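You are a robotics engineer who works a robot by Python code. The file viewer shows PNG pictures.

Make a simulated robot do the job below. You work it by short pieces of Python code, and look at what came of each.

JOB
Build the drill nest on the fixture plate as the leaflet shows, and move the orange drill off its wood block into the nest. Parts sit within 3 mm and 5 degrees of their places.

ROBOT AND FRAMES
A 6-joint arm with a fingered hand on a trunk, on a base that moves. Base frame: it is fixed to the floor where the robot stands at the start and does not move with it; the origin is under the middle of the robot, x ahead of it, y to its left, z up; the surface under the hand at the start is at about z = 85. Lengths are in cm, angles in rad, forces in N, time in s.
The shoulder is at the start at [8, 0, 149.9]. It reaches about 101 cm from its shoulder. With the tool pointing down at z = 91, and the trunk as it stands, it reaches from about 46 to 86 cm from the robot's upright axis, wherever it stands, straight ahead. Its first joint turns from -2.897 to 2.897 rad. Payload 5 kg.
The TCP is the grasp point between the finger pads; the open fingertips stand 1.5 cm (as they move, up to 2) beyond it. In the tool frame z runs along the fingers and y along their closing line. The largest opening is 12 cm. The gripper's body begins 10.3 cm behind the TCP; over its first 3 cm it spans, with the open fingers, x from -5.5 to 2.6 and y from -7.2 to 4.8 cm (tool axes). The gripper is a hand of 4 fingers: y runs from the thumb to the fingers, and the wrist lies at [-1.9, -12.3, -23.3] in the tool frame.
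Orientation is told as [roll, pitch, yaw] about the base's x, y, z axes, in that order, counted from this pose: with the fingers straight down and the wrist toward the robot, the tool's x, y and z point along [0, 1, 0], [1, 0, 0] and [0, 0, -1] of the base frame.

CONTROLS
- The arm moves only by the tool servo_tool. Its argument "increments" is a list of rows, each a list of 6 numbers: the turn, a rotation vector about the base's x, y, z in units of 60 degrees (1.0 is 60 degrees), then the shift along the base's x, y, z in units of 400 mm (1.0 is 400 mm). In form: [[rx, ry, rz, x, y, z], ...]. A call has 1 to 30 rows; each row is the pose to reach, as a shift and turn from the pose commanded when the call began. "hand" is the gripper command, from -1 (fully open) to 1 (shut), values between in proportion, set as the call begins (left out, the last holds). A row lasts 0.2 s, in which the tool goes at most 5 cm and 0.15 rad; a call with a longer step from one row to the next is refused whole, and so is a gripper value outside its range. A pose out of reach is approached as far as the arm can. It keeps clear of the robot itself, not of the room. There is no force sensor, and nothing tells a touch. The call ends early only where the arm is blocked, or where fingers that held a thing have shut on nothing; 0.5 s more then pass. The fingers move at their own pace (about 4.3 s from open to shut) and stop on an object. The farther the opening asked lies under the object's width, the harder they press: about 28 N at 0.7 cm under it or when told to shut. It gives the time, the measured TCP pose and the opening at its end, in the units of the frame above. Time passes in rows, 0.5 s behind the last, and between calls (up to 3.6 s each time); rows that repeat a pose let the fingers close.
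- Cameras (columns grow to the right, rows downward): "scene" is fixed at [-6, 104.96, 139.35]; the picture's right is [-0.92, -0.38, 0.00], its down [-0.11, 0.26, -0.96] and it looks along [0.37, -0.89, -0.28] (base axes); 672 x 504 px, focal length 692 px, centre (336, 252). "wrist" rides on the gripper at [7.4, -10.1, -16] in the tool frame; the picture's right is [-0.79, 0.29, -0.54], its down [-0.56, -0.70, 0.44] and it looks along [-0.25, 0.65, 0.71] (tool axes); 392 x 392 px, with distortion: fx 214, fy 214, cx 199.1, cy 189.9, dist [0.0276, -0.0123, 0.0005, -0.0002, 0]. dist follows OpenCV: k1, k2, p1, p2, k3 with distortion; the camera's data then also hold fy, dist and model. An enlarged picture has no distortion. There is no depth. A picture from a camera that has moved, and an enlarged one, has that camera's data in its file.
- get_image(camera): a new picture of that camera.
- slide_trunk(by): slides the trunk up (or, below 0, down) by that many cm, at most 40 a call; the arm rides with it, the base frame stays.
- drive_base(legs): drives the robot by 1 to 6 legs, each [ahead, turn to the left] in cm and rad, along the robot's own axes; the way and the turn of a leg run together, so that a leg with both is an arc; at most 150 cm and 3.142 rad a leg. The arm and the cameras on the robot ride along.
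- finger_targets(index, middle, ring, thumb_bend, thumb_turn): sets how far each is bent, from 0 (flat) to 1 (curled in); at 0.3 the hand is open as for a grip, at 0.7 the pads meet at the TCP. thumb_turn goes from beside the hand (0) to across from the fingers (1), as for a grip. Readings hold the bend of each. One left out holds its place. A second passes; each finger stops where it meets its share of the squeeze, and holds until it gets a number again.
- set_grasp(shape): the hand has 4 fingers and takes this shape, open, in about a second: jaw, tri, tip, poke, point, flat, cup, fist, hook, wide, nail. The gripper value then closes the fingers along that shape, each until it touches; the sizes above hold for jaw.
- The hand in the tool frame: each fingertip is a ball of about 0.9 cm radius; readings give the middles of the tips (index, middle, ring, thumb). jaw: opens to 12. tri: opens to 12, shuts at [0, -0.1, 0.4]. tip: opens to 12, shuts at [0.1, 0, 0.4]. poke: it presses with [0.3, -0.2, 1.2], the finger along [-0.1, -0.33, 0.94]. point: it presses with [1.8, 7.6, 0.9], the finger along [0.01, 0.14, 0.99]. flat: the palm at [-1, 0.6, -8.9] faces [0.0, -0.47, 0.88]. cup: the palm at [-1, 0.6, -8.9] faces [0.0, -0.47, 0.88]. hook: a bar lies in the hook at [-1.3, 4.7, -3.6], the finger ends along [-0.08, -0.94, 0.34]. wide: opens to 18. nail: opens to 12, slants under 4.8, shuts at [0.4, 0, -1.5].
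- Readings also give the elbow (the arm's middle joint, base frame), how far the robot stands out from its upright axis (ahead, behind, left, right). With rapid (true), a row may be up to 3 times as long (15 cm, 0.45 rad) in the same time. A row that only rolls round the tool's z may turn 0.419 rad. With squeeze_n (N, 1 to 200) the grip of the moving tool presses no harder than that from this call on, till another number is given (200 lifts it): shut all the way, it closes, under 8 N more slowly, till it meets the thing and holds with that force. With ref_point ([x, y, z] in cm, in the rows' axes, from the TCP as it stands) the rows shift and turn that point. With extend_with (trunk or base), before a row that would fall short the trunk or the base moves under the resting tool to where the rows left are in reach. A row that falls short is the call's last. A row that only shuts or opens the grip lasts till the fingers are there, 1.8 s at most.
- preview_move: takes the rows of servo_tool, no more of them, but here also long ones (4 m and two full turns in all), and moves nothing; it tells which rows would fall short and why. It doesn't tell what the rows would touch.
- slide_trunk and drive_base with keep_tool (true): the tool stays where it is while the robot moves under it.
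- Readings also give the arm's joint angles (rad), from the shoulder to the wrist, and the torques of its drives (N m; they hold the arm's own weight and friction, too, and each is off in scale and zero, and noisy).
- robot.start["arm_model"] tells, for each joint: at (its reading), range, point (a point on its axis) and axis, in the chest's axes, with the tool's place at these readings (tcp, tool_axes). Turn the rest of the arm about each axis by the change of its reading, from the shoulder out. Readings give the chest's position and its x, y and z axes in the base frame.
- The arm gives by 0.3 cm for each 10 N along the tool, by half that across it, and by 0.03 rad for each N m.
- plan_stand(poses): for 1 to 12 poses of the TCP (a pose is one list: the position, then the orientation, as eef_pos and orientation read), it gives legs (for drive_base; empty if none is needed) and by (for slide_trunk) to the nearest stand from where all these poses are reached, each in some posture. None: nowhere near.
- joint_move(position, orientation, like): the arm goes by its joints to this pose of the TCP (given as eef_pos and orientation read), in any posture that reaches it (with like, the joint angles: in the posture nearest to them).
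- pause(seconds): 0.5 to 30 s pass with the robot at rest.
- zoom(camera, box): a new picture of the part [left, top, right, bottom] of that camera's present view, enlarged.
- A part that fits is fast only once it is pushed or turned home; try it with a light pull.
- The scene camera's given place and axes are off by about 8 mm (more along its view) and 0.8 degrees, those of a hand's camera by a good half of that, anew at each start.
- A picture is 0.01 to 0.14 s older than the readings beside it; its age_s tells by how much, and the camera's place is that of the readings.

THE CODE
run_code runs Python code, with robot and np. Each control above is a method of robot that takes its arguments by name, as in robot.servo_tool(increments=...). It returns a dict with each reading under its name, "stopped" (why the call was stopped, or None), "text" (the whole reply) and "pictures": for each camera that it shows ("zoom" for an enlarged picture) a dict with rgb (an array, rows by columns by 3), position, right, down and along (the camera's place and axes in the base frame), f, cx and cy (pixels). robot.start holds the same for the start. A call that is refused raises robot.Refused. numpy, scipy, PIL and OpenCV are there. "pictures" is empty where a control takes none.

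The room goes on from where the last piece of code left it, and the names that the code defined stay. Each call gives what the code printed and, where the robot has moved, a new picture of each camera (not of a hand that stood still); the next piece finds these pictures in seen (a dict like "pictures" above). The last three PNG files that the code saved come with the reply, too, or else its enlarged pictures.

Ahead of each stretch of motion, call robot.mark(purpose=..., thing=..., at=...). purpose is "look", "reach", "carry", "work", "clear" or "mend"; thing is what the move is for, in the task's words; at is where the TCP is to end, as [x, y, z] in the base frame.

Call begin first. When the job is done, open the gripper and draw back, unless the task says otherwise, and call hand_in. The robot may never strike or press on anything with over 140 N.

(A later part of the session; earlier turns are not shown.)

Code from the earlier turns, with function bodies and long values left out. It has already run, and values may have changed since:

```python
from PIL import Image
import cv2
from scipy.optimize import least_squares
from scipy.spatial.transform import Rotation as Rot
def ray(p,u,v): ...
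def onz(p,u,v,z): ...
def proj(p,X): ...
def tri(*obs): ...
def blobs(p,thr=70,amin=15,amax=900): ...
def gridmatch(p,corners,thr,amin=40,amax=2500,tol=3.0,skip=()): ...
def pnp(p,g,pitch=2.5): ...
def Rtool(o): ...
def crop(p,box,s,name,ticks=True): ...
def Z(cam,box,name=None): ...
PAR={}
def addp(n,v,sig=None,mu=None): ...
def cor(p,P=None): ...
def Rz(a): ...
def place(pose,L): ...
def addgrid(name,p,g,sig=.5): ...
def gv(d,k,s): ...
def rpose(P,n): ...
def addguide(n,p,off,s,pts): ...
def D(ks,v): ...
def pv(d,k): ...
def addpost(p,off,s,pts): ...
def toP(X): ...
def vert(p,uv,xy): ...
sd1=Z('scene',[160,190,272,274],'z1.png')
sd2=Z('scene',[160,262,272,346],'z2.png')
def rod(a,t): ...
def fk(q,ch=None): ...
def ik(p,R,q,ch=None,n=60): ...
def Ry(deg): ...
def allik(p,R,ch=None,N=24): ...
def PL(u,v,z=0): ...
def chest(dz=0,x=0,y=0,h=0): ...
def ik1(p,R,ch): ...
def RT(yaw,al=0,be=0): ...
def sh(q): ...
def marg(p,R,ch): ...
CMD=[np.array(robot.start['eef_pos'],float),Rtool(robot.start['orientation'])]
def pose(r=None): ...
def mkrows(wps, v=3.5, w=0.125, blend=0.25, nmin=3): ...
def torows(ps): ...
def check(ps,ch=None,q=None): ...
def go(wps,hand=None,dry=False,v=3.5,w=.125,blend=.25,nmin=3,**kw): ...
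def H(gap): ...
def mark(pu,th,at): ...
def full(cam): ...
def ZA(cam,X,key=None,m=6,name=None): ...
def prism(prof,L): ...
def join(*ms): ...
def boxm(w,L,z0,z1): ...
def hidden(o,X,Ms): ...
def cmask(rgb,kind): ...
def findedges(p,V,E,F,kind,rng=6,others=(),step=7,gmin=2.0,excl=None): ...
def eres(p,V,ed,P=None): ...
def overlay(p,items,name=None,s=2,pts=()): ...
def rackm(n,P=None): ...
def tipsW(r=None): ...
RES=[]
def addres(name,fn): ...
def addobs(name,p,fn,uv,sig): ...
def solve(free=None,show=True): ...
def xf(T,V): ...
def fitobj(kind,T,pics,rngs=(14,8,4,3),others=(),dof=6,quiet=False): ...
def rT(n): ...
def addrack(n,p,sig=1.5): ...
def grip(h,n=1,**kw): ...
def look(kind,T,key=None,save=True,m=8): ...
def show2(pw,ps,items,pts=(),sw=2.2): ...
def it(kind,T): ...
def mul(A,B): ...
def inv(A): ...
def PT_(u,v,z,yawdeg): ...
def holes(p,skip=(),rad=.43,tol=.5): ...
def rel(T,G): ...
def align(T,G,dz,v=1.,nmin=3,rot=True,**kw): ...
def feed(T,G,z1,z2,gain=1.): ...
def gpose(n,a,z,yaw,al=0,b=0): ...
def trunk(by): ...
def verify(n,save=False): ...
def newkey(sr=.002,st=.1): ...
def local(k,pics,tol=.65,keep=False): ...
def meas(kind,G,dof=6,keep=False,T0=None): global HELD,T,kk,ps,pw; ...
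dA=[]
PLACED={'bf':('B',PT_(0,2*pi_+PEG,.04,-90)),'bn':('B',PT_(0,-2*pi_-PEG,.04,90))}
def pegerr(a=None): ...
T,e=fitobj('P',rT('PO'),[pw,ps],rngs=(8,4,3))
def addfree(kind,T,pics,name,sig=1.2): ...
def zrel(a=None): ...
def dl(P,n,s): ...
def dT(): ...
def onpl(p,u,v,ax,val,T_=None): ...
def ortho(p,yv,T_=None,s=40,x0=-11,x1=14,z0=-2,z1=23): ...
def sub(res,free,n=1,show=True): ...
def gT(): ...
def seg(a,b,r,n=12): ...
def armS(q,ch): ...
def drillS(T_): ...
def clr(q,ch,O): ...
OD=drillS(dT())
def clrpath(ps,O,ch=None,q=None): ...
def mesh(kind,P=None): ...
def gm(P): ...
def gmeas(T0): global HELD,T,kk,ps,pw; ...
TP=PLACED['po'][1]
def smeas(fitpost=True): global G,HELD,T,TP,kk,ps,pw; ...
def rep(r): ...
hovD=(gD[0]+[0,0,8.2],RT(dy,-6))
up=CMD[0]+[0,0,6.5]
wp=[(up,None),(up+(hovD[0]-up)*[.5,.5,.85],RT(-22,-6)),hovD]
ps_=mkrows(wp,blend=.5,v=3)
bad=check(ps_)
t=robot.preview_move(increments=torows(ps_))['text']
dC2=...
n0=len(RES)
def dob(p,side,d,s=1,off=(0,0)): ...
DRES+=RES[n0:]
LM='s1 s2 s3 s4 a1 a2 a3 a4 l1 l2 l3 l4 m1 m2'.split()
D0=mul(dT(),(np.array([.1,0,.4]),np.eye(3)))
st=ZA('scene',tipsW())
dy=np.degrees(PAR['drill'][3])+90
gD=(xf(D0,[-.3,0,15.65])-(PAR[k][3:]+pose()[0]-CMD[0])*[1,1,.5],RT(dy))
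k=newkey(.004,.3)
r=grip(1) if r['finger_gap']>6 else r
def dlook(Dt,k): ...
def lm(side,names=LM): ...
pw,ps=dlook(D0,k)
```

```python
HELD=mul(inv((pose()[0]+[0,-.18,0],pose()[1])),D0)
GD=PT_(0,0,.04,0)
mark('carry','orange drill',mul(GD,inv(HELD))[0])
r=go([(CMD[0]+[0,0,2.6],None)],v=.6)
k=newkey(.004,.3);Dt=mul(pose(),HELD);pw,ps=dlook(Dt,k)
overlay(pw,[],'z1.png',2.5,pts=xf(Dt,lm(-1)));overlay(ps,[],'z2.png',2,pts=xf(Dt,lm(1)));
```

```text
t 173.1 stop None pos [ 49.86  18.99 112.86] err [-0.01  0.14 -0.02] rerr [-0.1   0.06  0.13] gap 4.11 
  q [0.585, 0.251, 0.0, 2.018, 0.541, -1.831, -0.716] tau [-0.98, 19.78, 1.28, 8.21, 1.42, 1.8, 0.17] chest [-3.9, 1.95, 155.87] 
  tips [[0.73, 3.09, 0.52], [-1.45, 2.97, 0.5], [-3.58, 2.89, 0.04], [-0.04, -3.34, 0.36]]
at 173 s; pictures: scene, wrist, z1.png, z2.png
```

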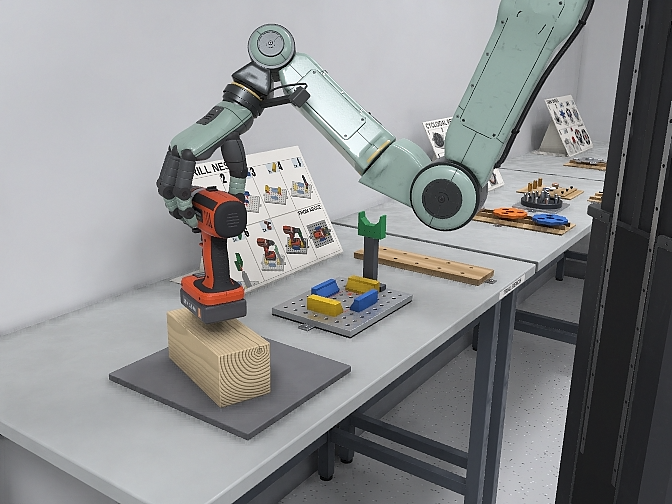

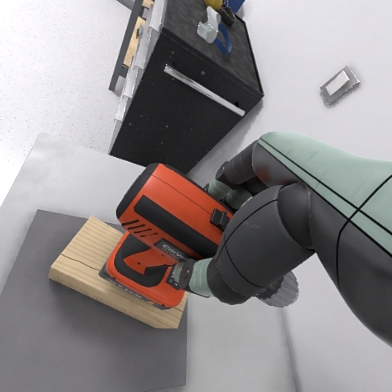

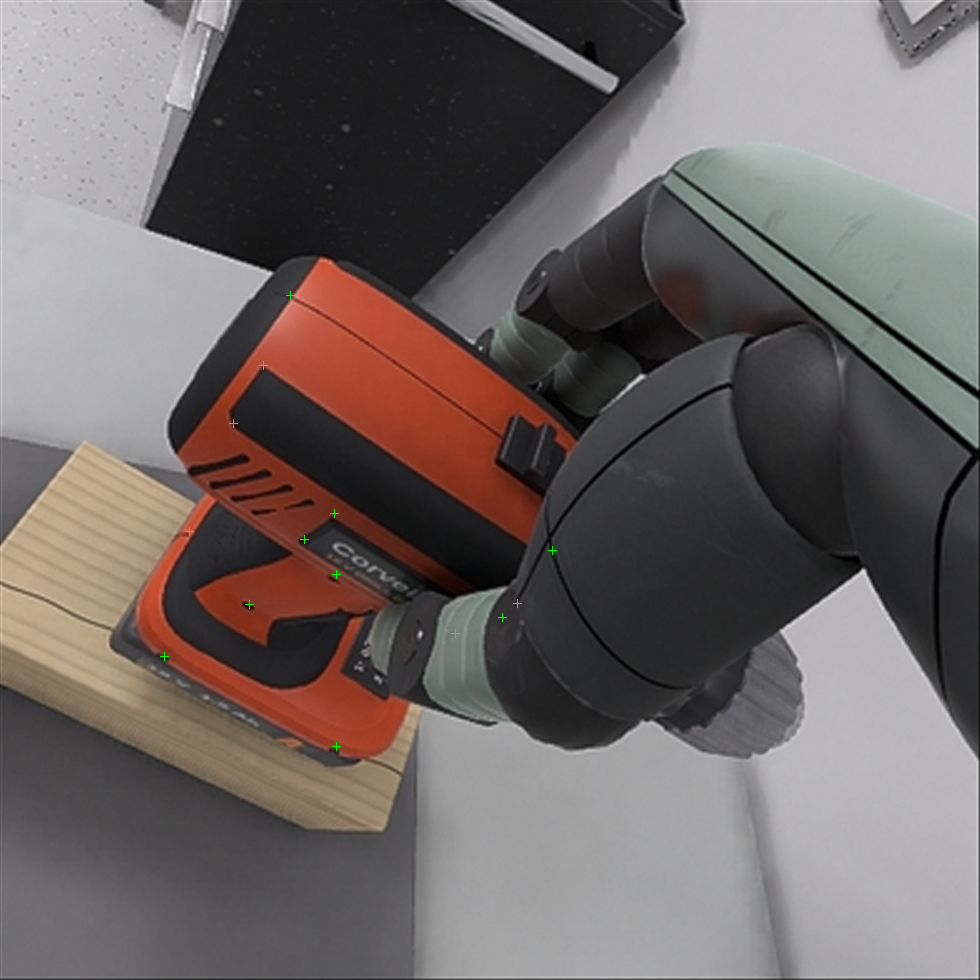

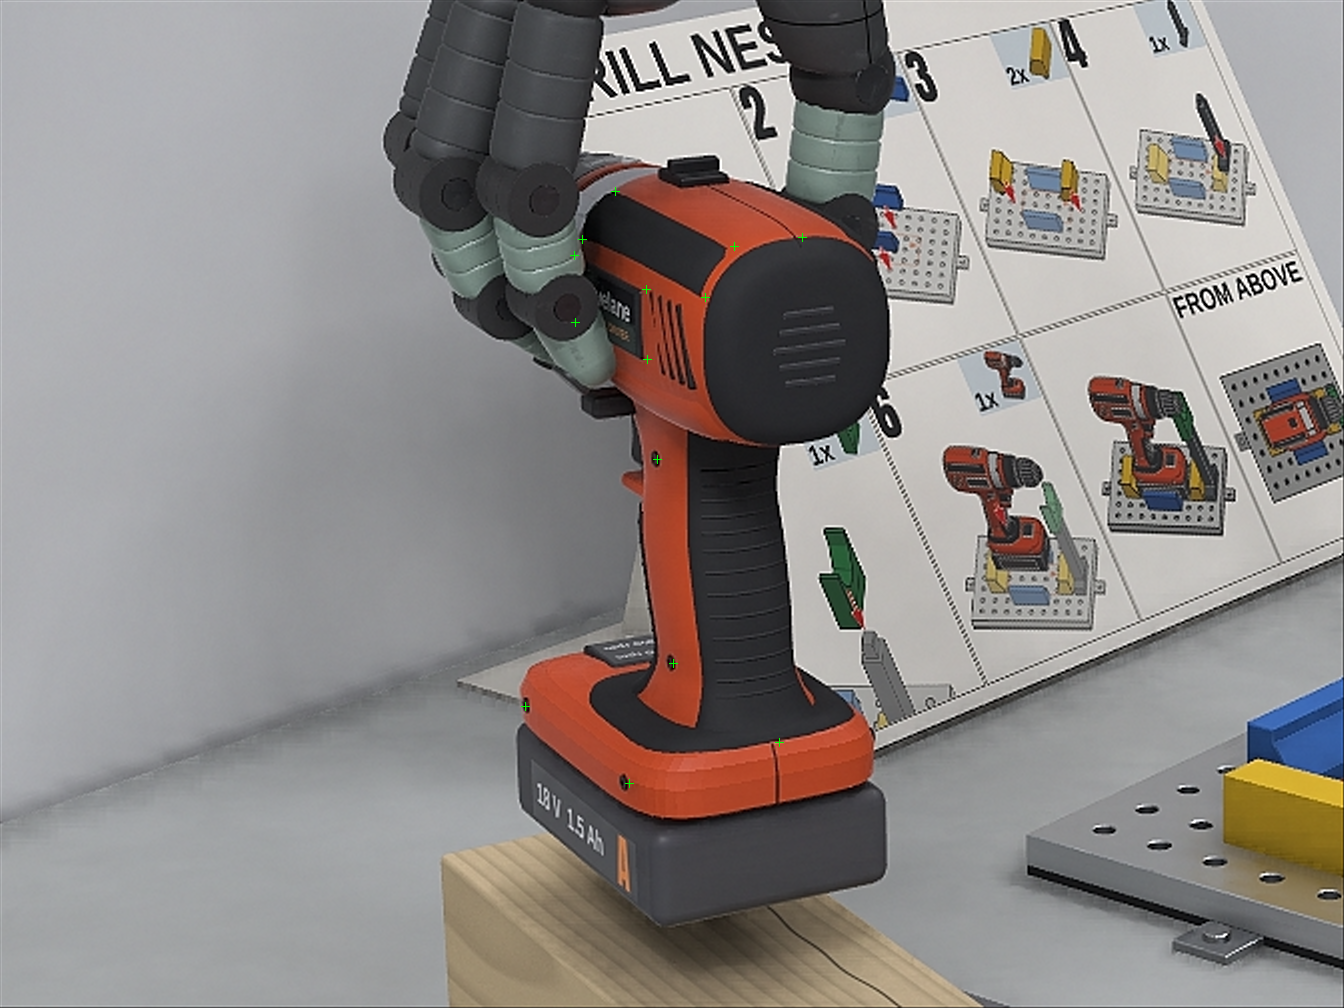

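```python
HELD=mul(HELD,(np.zeros(3),Rz(np.radians(-1))))
tg=mul((GD[0]+[0,0,3.8],GD[1]),inv(HELD));d=tg[0]-CMD[0];Rc=CMD[1]
wp=[(CMD[0]+d*[.35,.35,0],Rz(np.radians(-24))@Rc),(tg[0]+[0,0,2.8],tg[1]),tg]
ps_=mkrows(wp,blend=.9,v=2.4,w=.09);bad=check(ps_)
t=robot.preview_move(increments=torows(ps_))['text'];print(t[:200])
if not bad and t.startswith('every row'): go(wp,blend=.9,v=2.4,w=.09)
def dshots():
    global k,Dt,pw,ps,pw2,ps2
    k=newkey(.004,.3);Dt=mul(pose(),HELD)
    pw=ZA('wrist',xf(Dt,np.vstack([lm(-1,['a1','a2','m1','l1','l3','s4'])])),k,14)
    pw2=ZA('wrist',[PL(a,b,c) for a in(-8,8) for b in(-6,2) for c in(0,8)],k)
    p3=ZA('wrist',[PL(a,b) for a in(-11,11) for b in(-9,9)],k)
    local(k,[pw2,p3]);Dt=(Dt[0]+PAR[k][3:],Dt[1])
    ps=ZA('scene',xf(Dt,[[a,b,c] for a in(-8,11) for b in(-3,3) for c in(10,21)]))
    ps2=ZA('scene',xf(Dt,[[a,b,c] for a in(-6,6) for b in(-4,4) for c in(-4,9)]))
def dshow():
    Image.fromarray(np.hstack([overlay(p,[],None,2.2,pts=xf(Dt,lm(-1))) for p in (pw,pw2)])).save('z1.png')
    overlay(ps,[],'z2.png',2,pts=xf(Dt,np.vstack([lm(-1),lm(1,['a1','a3'])])));overlay(ps2,[],'z3.png',2,pts=xf(Dt,lm(-1)))
dshots();dshow()
```

```text
rows 20 bad [] qmin [ 0.6   0.06  2.03  0.31 -1.83 -0.71] qmax [ 1.34  0.24  2.2   0.54 -1.53 -0.45]
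every row is in reach
fingertips at the last pose, as now bent (base frame): [[46.3, -18.7, 105.4], [45.7, -20.8, 105.4], [45.3, -22.9, 105.9], [39.7, -18.2, 105.6]]
t 177.5 stop None pos [ 43.08 -18.82 105.94] err [0.   0.09 0.08] rerr [-0.06  0.01 -0.05] gap 4.1 
  q [1.335, 0.061, 0.0, 2.039, 0.312, -1.529, -0.457] tau [-0.42, 17.32, 1.11, 10.32, 1.12, 2.21, 0.26] chest [-4.14, 1.86, 155.81] 
  tips [[0.73, 3.09, 0.52], [-1.45, 2.97, 0.5], [-3.59, 3.03, 0.1], [-0.04, -3.34, 0.36]]
holes 16 mean [0.139, -0.023, 0.798, 0.835] sd [0.007, 0.004, 0.012, 0.023]
holes 21 mean [0.13, -0.021, 0.786, 0.825] sd [0.006, 0.005, 0.014, 0.02]
holes 16 mean [0.005, -0.0, 0.796, 0.836] sd [0.004, 0.003, 0.014, 0.021]
holes 21 mean [-0.005, 0.001, 0.785, 0.824] sd [0.005, 0.004, 0.014, 0.021]
at 178 s; pictures: scene, wrist, z1.png, z2.png, z3.png
```

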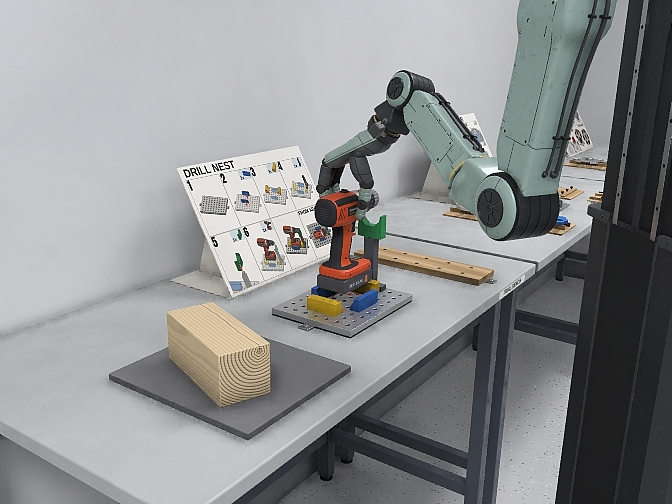

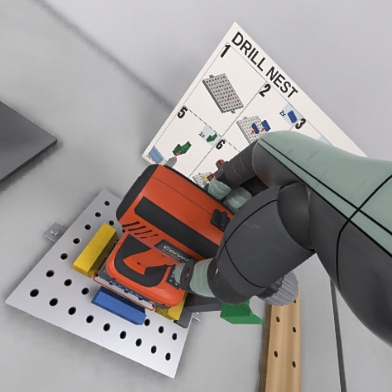

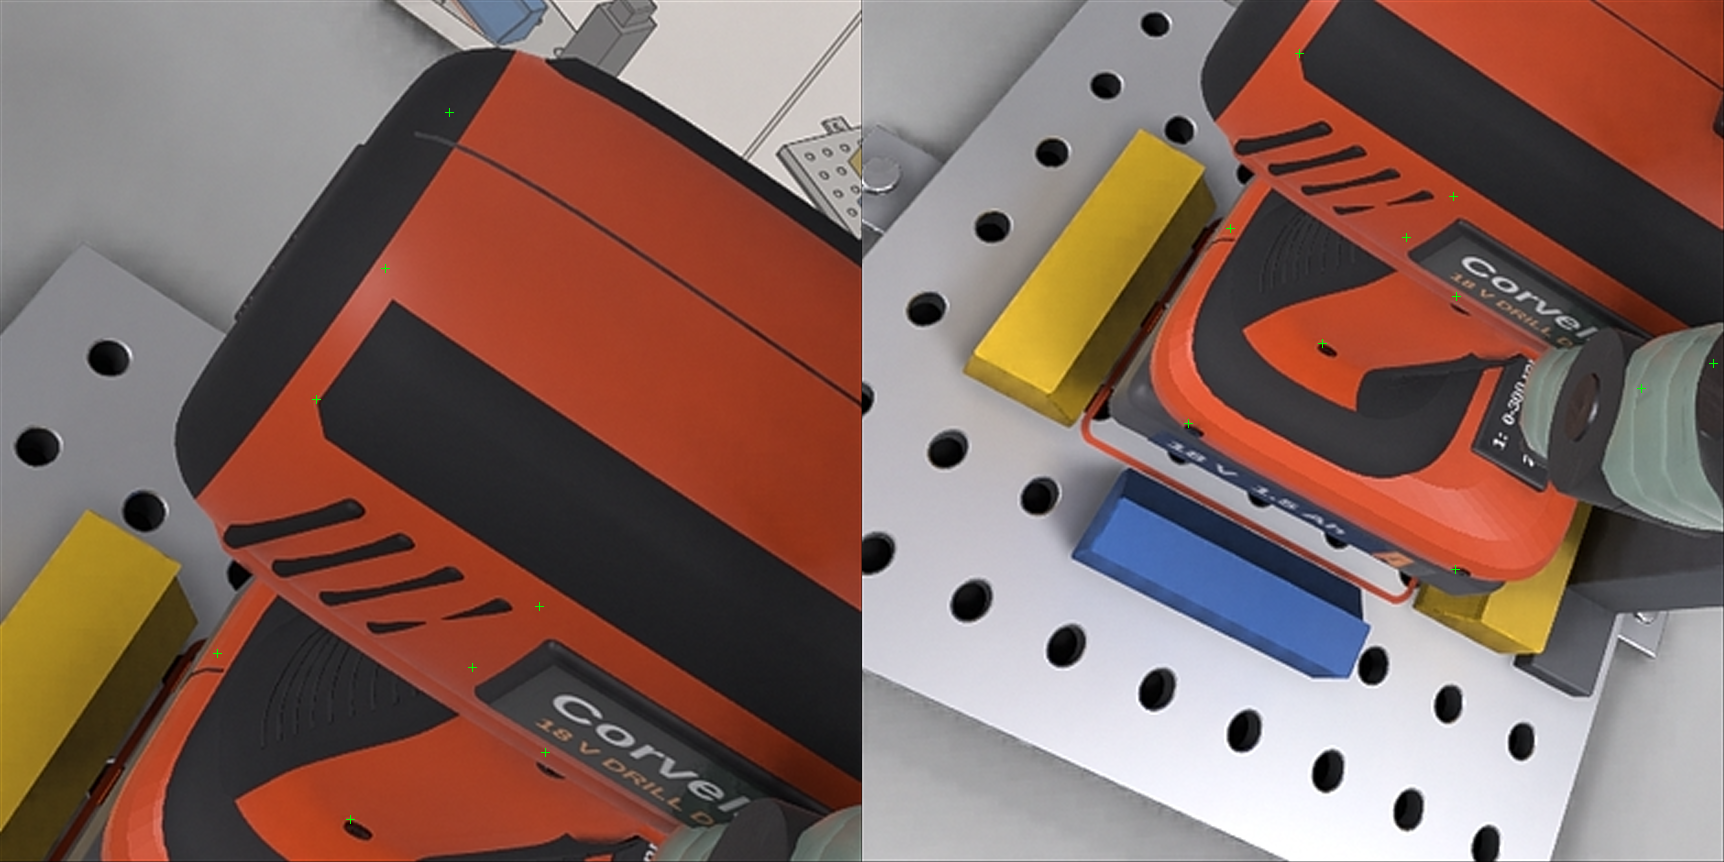

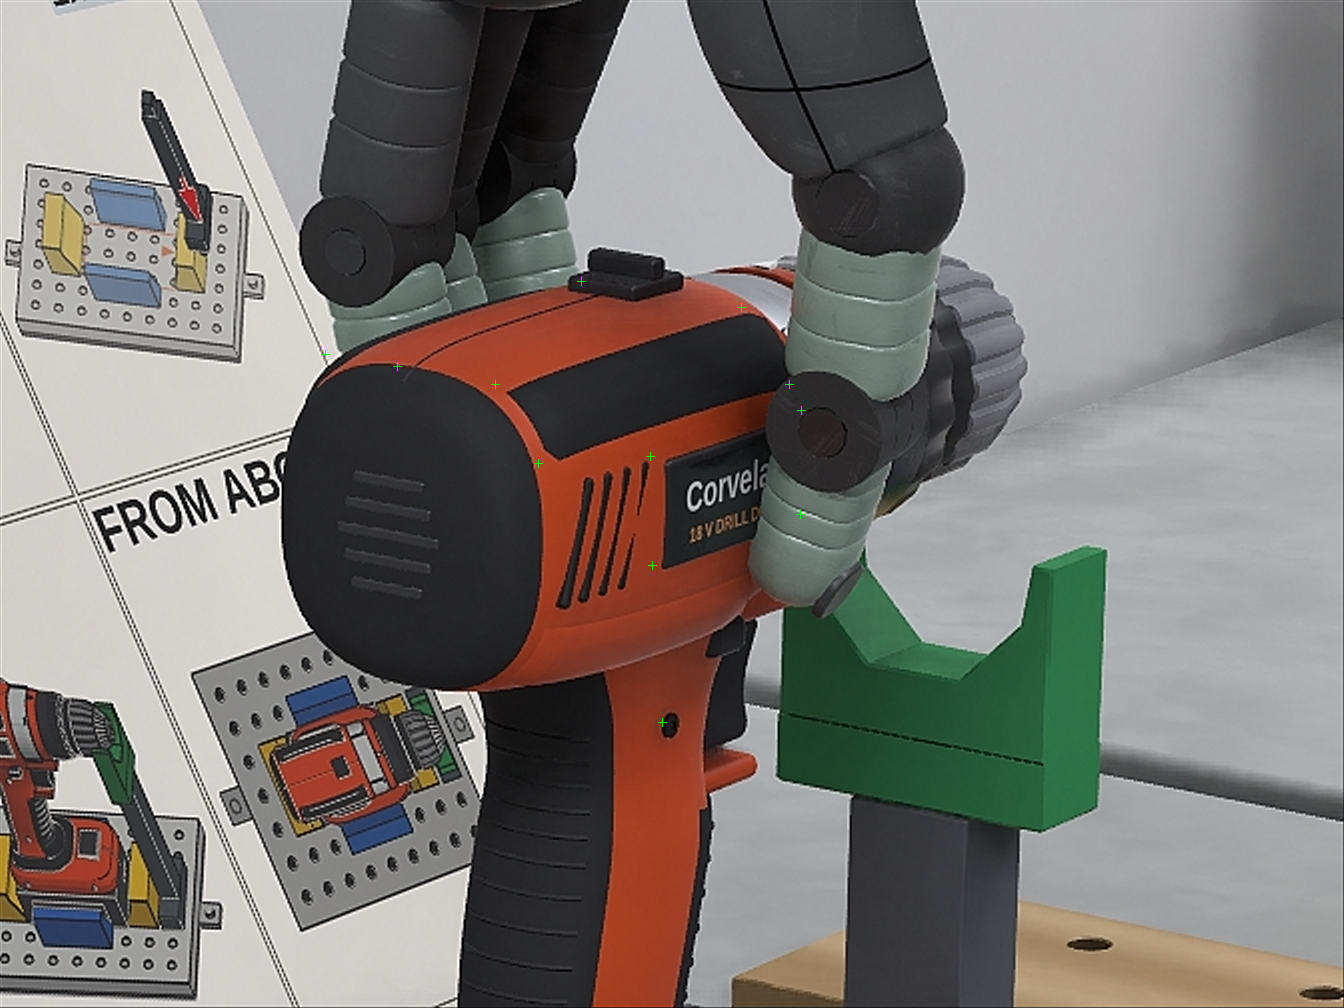

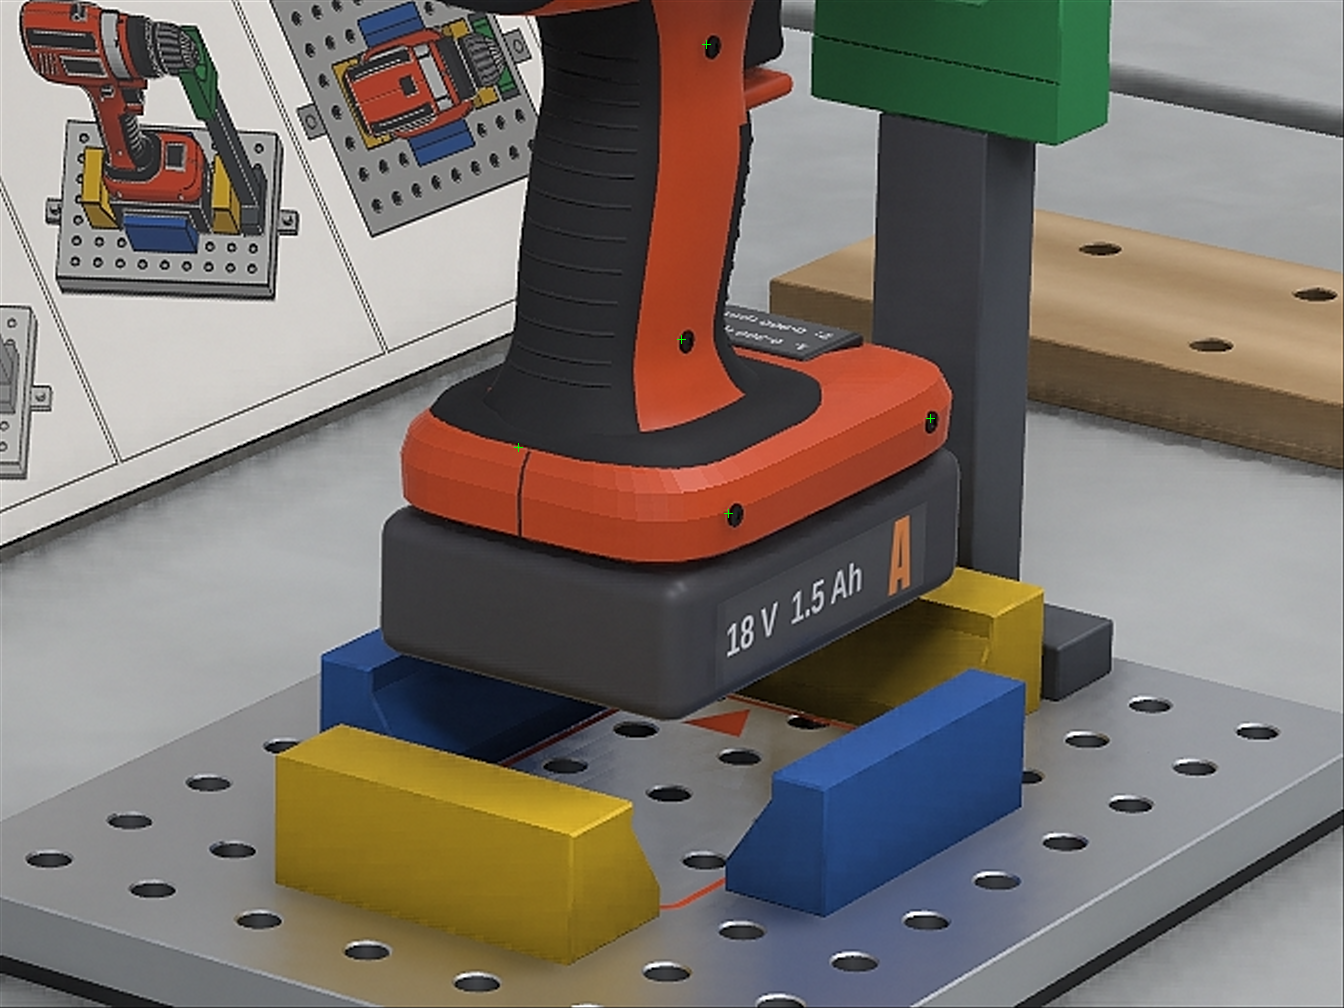

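```python
def mko(p,d,s,off=(0,0)): return (p,{n:(np.array(v,float)-off)/s for n,v in d.items()})
DO=[mko(pw,dict(m1=(456,145),a1=(393,299),a2=(325,437),l1=(551,640),l3=(474,691),m2=(223,670),s3=(358,829)),2.2),
    mko(pw2,dict(s1=(1193,429),s2=(1460,571),s3=(1326,349),m2=(1234,240),l1=(1461,219)),2.2,(862,0)),
    mko(ps,dict(m1=(414,366),a1=(509,388),a2=(556,460),l1=(665,461),l3=(663,568),s4=(670,725)),2),
    mko(ps2,dict(s4=(712,46),s3=(686,341),s2=(931,421),s1=(734,515),m2=(528,453)),2)]
def dfit(obs,T0):
    c=np.array([0,0,10.])
    def mk(x): R=Rot.from_rotvec(x[:3]).as_matrix()@T0[1];return (T0[0]+T0[1]@c-R@c+x[3:],R)
    f=lambda x:np.concatenate([(proj(cor(p),xf(mk(x),lm(-1,list(d))))-np.array(list(d.values()))).ravel() for p,d in obs if d])
    s=least_squares(f,np.zeros(6),loss='soft_l1',x_scale='jac');print('n',len(s.fun)//2,'rms',np.sqrt((s.fun**2).mean()));return mk(s.x)
Dt=dfit(DO,Dt);print(rel(Dt,GD),'chuck',xf(mul(inv(GD),Dt),[10,0,16.4]))
HELD=mul(inv(pose()),(Dt[0]-PAR[k][3:],Dt[1]))
def silc(p,uv1,uv2,T_):
    out=[]
    for uv in (uv1,uv2):
        o,d=ray(cor(p),*uv);o=xf(inv(T_),o);d=T_[1].T@d;n=np.array([-d[1],d[0]]);n/=np.linalg.norm(n);out.append(o[:2]@n)
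    return n,np.round(out,3)
print(silc(ps2,(381/2,580/2),(958/2,520/2),Dt),silc(sd2,(125.5,290),(526,360),D0))
```

```text
n 23 rms 1.2968411562838174
('d', [-0.071, 0.044, 3.778], 'rot', array([0.43, 0.18, 0.83])) chuck [ 9.98  0.07 20.15]
(array([-0.5 ,  0.86]), array([ 5.62, -5.51])) (array([0.46, 0.89]), array([ 5.04, -5.3 ]))
at 178 s; pictures: none, as the robot has not moved
```

```python
REF=[(DO,Dt)]
def dtrack():
    global Dt,HELD
    dshots();obs0,T0=REF[0]
    for rng in (22,6):
        obs=[]
        for (p0,d0),p in zip(obs0,(pw,pw2,ps,ps2)):
            d={}
            for n,uv0 in d0.items():
                L=lm(-1,[n])[0];c0=cor(p0);c1=cor(p)
                B=np.array([L,L+T0[1].T@c0['right']*.3,L+T0[1].T@c0['down']*.3]);a=proj(c0,xf(T0,B));b=proj(c1,xf(Dt,B))
                A=cv2.getAffineTransform((a-a[0]+uv0).astype(np.float32),(b-b[0]+10).astype(np.float32));tp=cv2.warpAffine(p0['rgb'],A,(21,21))
                w=cv2.getRectSubPix(p['rgb'],(21+2*rng,21+2*rng),tuple(map(float,b[0])));m=cv2.matchTemplate(w,tp,cv2.TM_CCOEFF_NORMED);_,sc,_,(x,y)=cv2.minMaxLoc(m)
                if sc>.8 and 0<x<2*rng and 0<y<2*rng:
                    sx=.5*(m[y,x-1]-m[y,x+1])/(m[y,x-1]-2*m[y,x]+m[y,x+1]);sy=.5*(m[y-1,x]-m[y+1,x])/(m[y-1,x]-2*m[y,x]+m[y+1,x]);d[n]=b[0]+[x-rng+sx,y-rng+sy]
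            obs.append((p,d))
        Dt=dfit(obs,Dt)
    print(rel(Dt,GD),'chuck',xf(mul(inv(GD),Dt),[10,0,16.4]));HELD=mul(inv(pose()),(Dt[0]-PAR[k][3:],Dt[1]));dshow()
t1=mul(mul((GD[0]+[0,0,2.6],GD[1]),inv(Dt)),(CMD[0],CMD[1]))
go([t1,(t1[0]-[0,0,1.7],None)],v=.7)
dtrack()
```

```text
t 179.2 stop None pos [ 43.14 -18.88 103.15] err [-0.01  0.07  0.17] rerr [0.06 0.01 0.38] gap 4.1 
  q [1.326, 0.04, 0.0, 1.979, 0.298, -1.456, -0.468] tau [-0.41, 16.71, 1.03, 10.53, 1.15, 2.28, 0.33] chest [-4.11, 1.85, 155.81] 
  tips [[0.73, 3.09, 0.52], [-1.45, 2.97, 0.5], [-3.59, 3.03, 0.1], [-0.04, -3.34, 0.36]]
holes 15 mean [-0.026, 0.055, 0.794, 0.839] sd [0.019, 0.01, 0.019, 0.022]
holes 20 mean [-0.029, 0.052, 0.785, 0.825] sd [0.022, 0.012, 0.019, 0.021]
holes 15 mean [0.002, 0.001, 0.796, 0.839] sd [0.004, 0.004, 0.018, 0.022]
holes 20 mean [-0.003, -0.003, 0.786, 0.828] sd [0.006, 0.004, 0.019, 0.022]
n 23 rms 1.1923104772402962
n 23 rms 1.2000192212377574
('d', [-0.005, 0.026, 0.989], 'rot', array([-0.13, -0.01,  0.34])) chuck [ 9.99  0.12 17.39]
at 179 s; pictures: scene, wrist, z1.png, z2.png, z3.png
```

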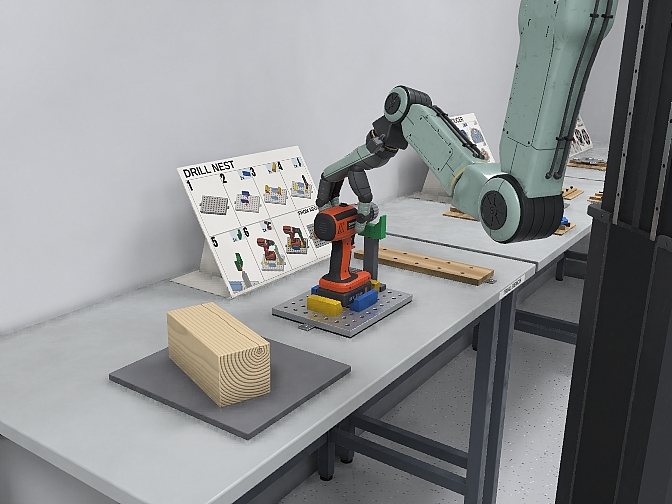

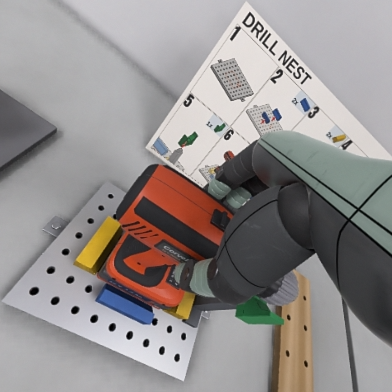

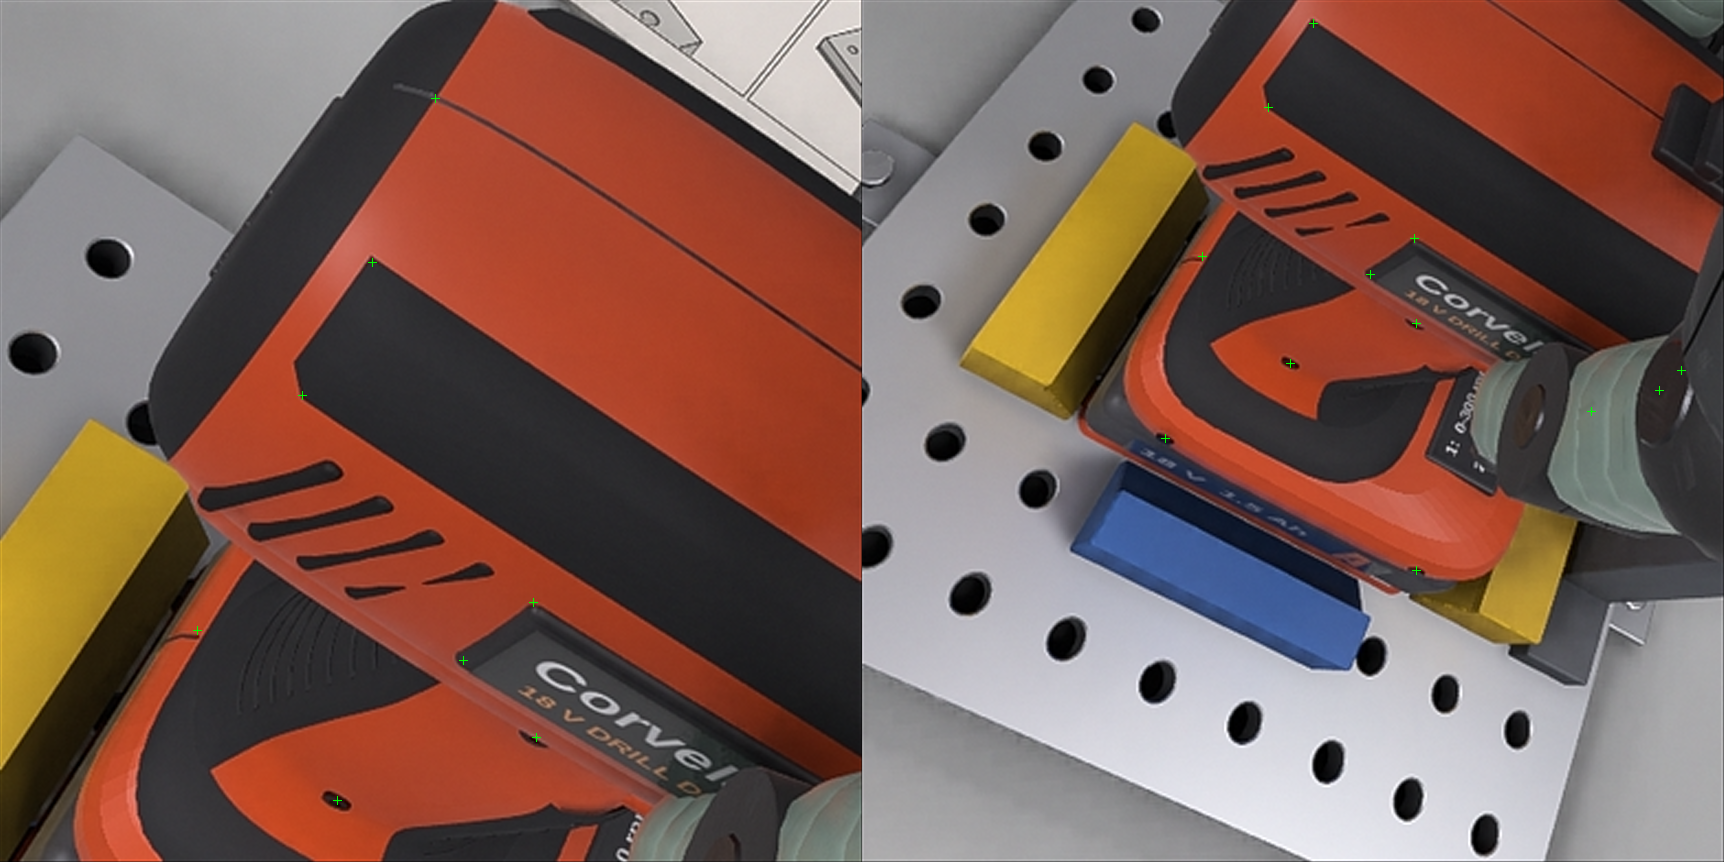

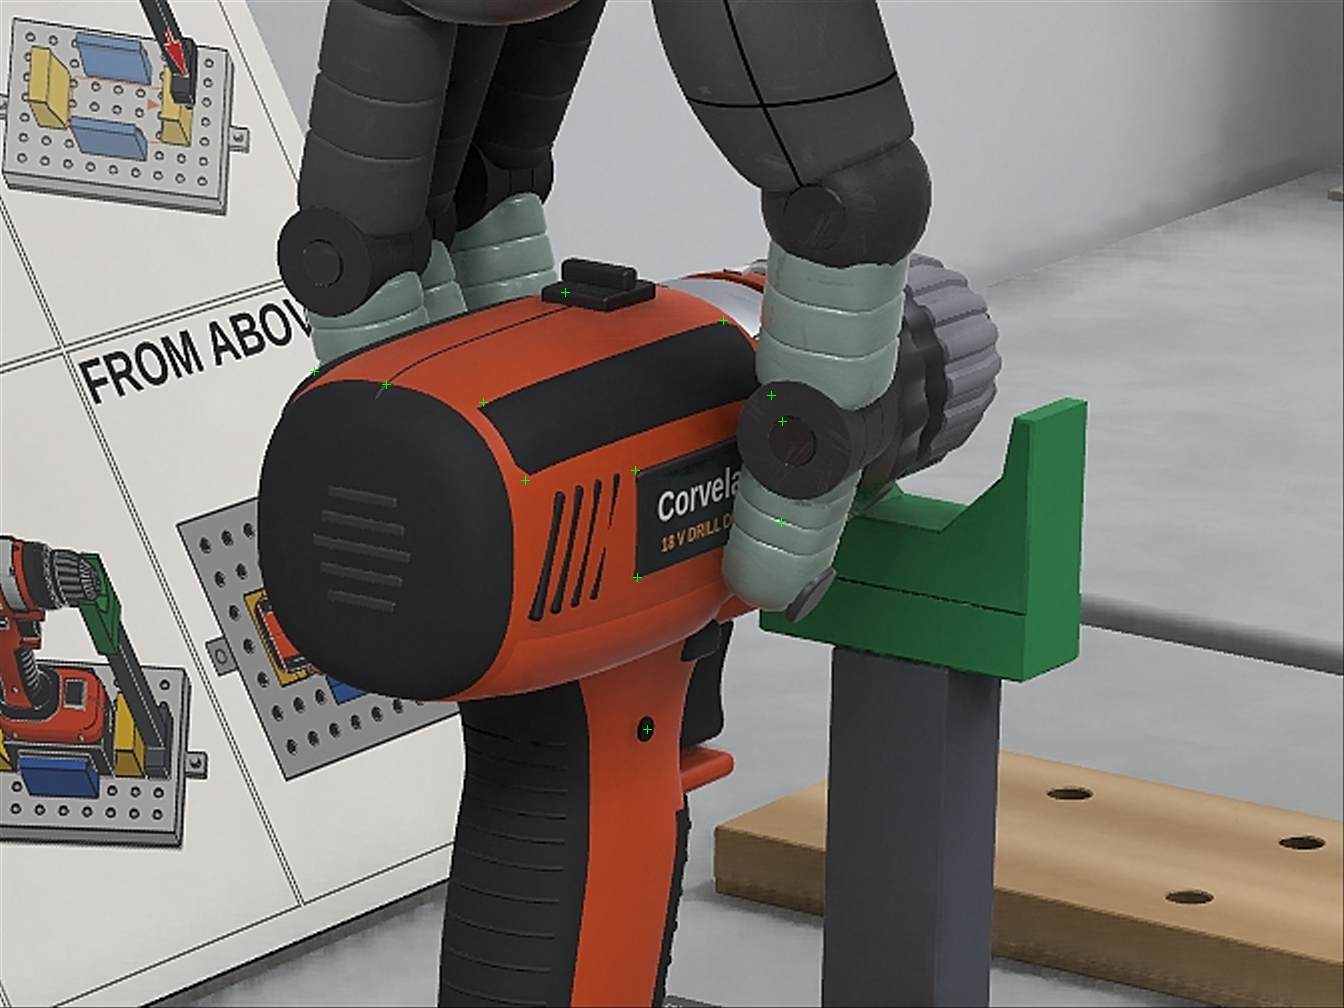

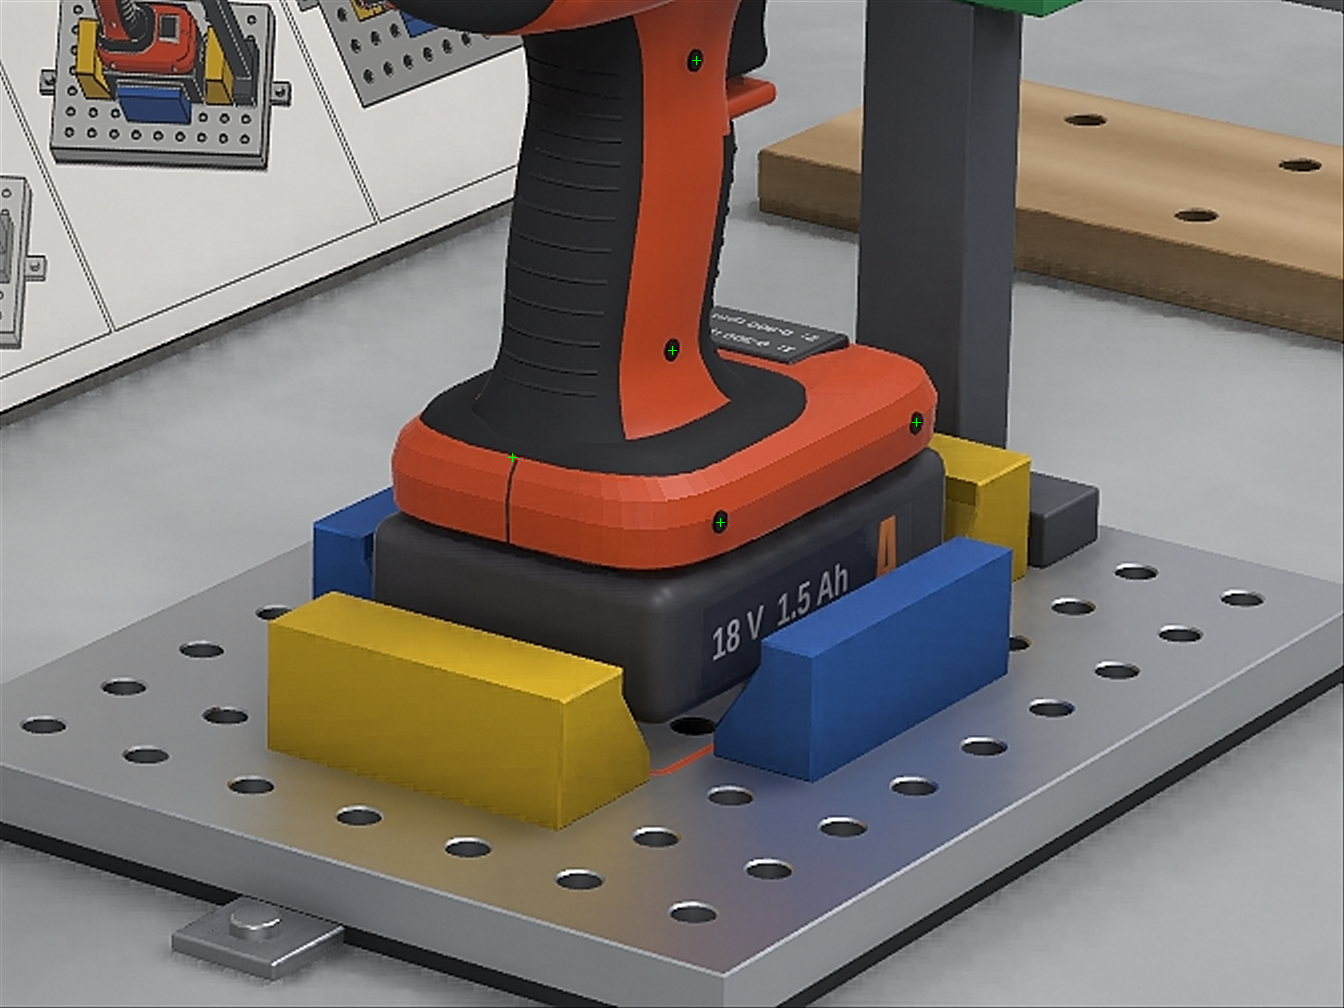

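```python
go([(CMD[0]+GD[1]@[0,-.03,-1.25],Rz(np.radians(-.2))@CMD[1])],v=.35)
dtrack()
```

```text
t 180.4 stop None pos [ 43.04 -18.8  102.28] err [-0.08  0.14  0.55] rerr [-0.13 -0.06  0.06] gap 4.1 
  q [1.326, 0.03, 0.0, 1.962, 0.295, -1.422, -0.469] tau [-1.68, 11.14, 0.35, 7.35, 0.91, 1.1, 0.22] chest [-4.09, 1.82, 155.83] 
  tips [[0.73, 3.09, 0.52], [-1.45, 2.97, 0.5], [-3.59, 3.03, 0.1], [-0.04, -3.34, 0.36]]
holes 16 mean [0.066, 0.016, 0.794, 0.84] sd [0.011, 0.008, 0.016, 0.023]
holes 20 mean [0.055, 0.018, 0.788, 0.831] sd [0.01, 0.007, 0.019, 0.026]
holes 16 mean [0.004, -0.001, 0.794, 0.837] sd [0.004, 0.002, 0.016, 0.021]
holes 20 mean [-0.005, 0.001, 0.788, 0.829] sd [0.004, 0.004, 0.018, 0.024]
n 22 rms 1.1737967319123173
n 22 rms 1.2099366626901515
('d', [0.069, 0.03, 0.111], 'rot', array([ 0.18, -0.09, -0.18])) chuck [10.04 -0.05 16.53]
at 180 s; pictures: scene, wrist, z1.png, z2.png, z3.png
```

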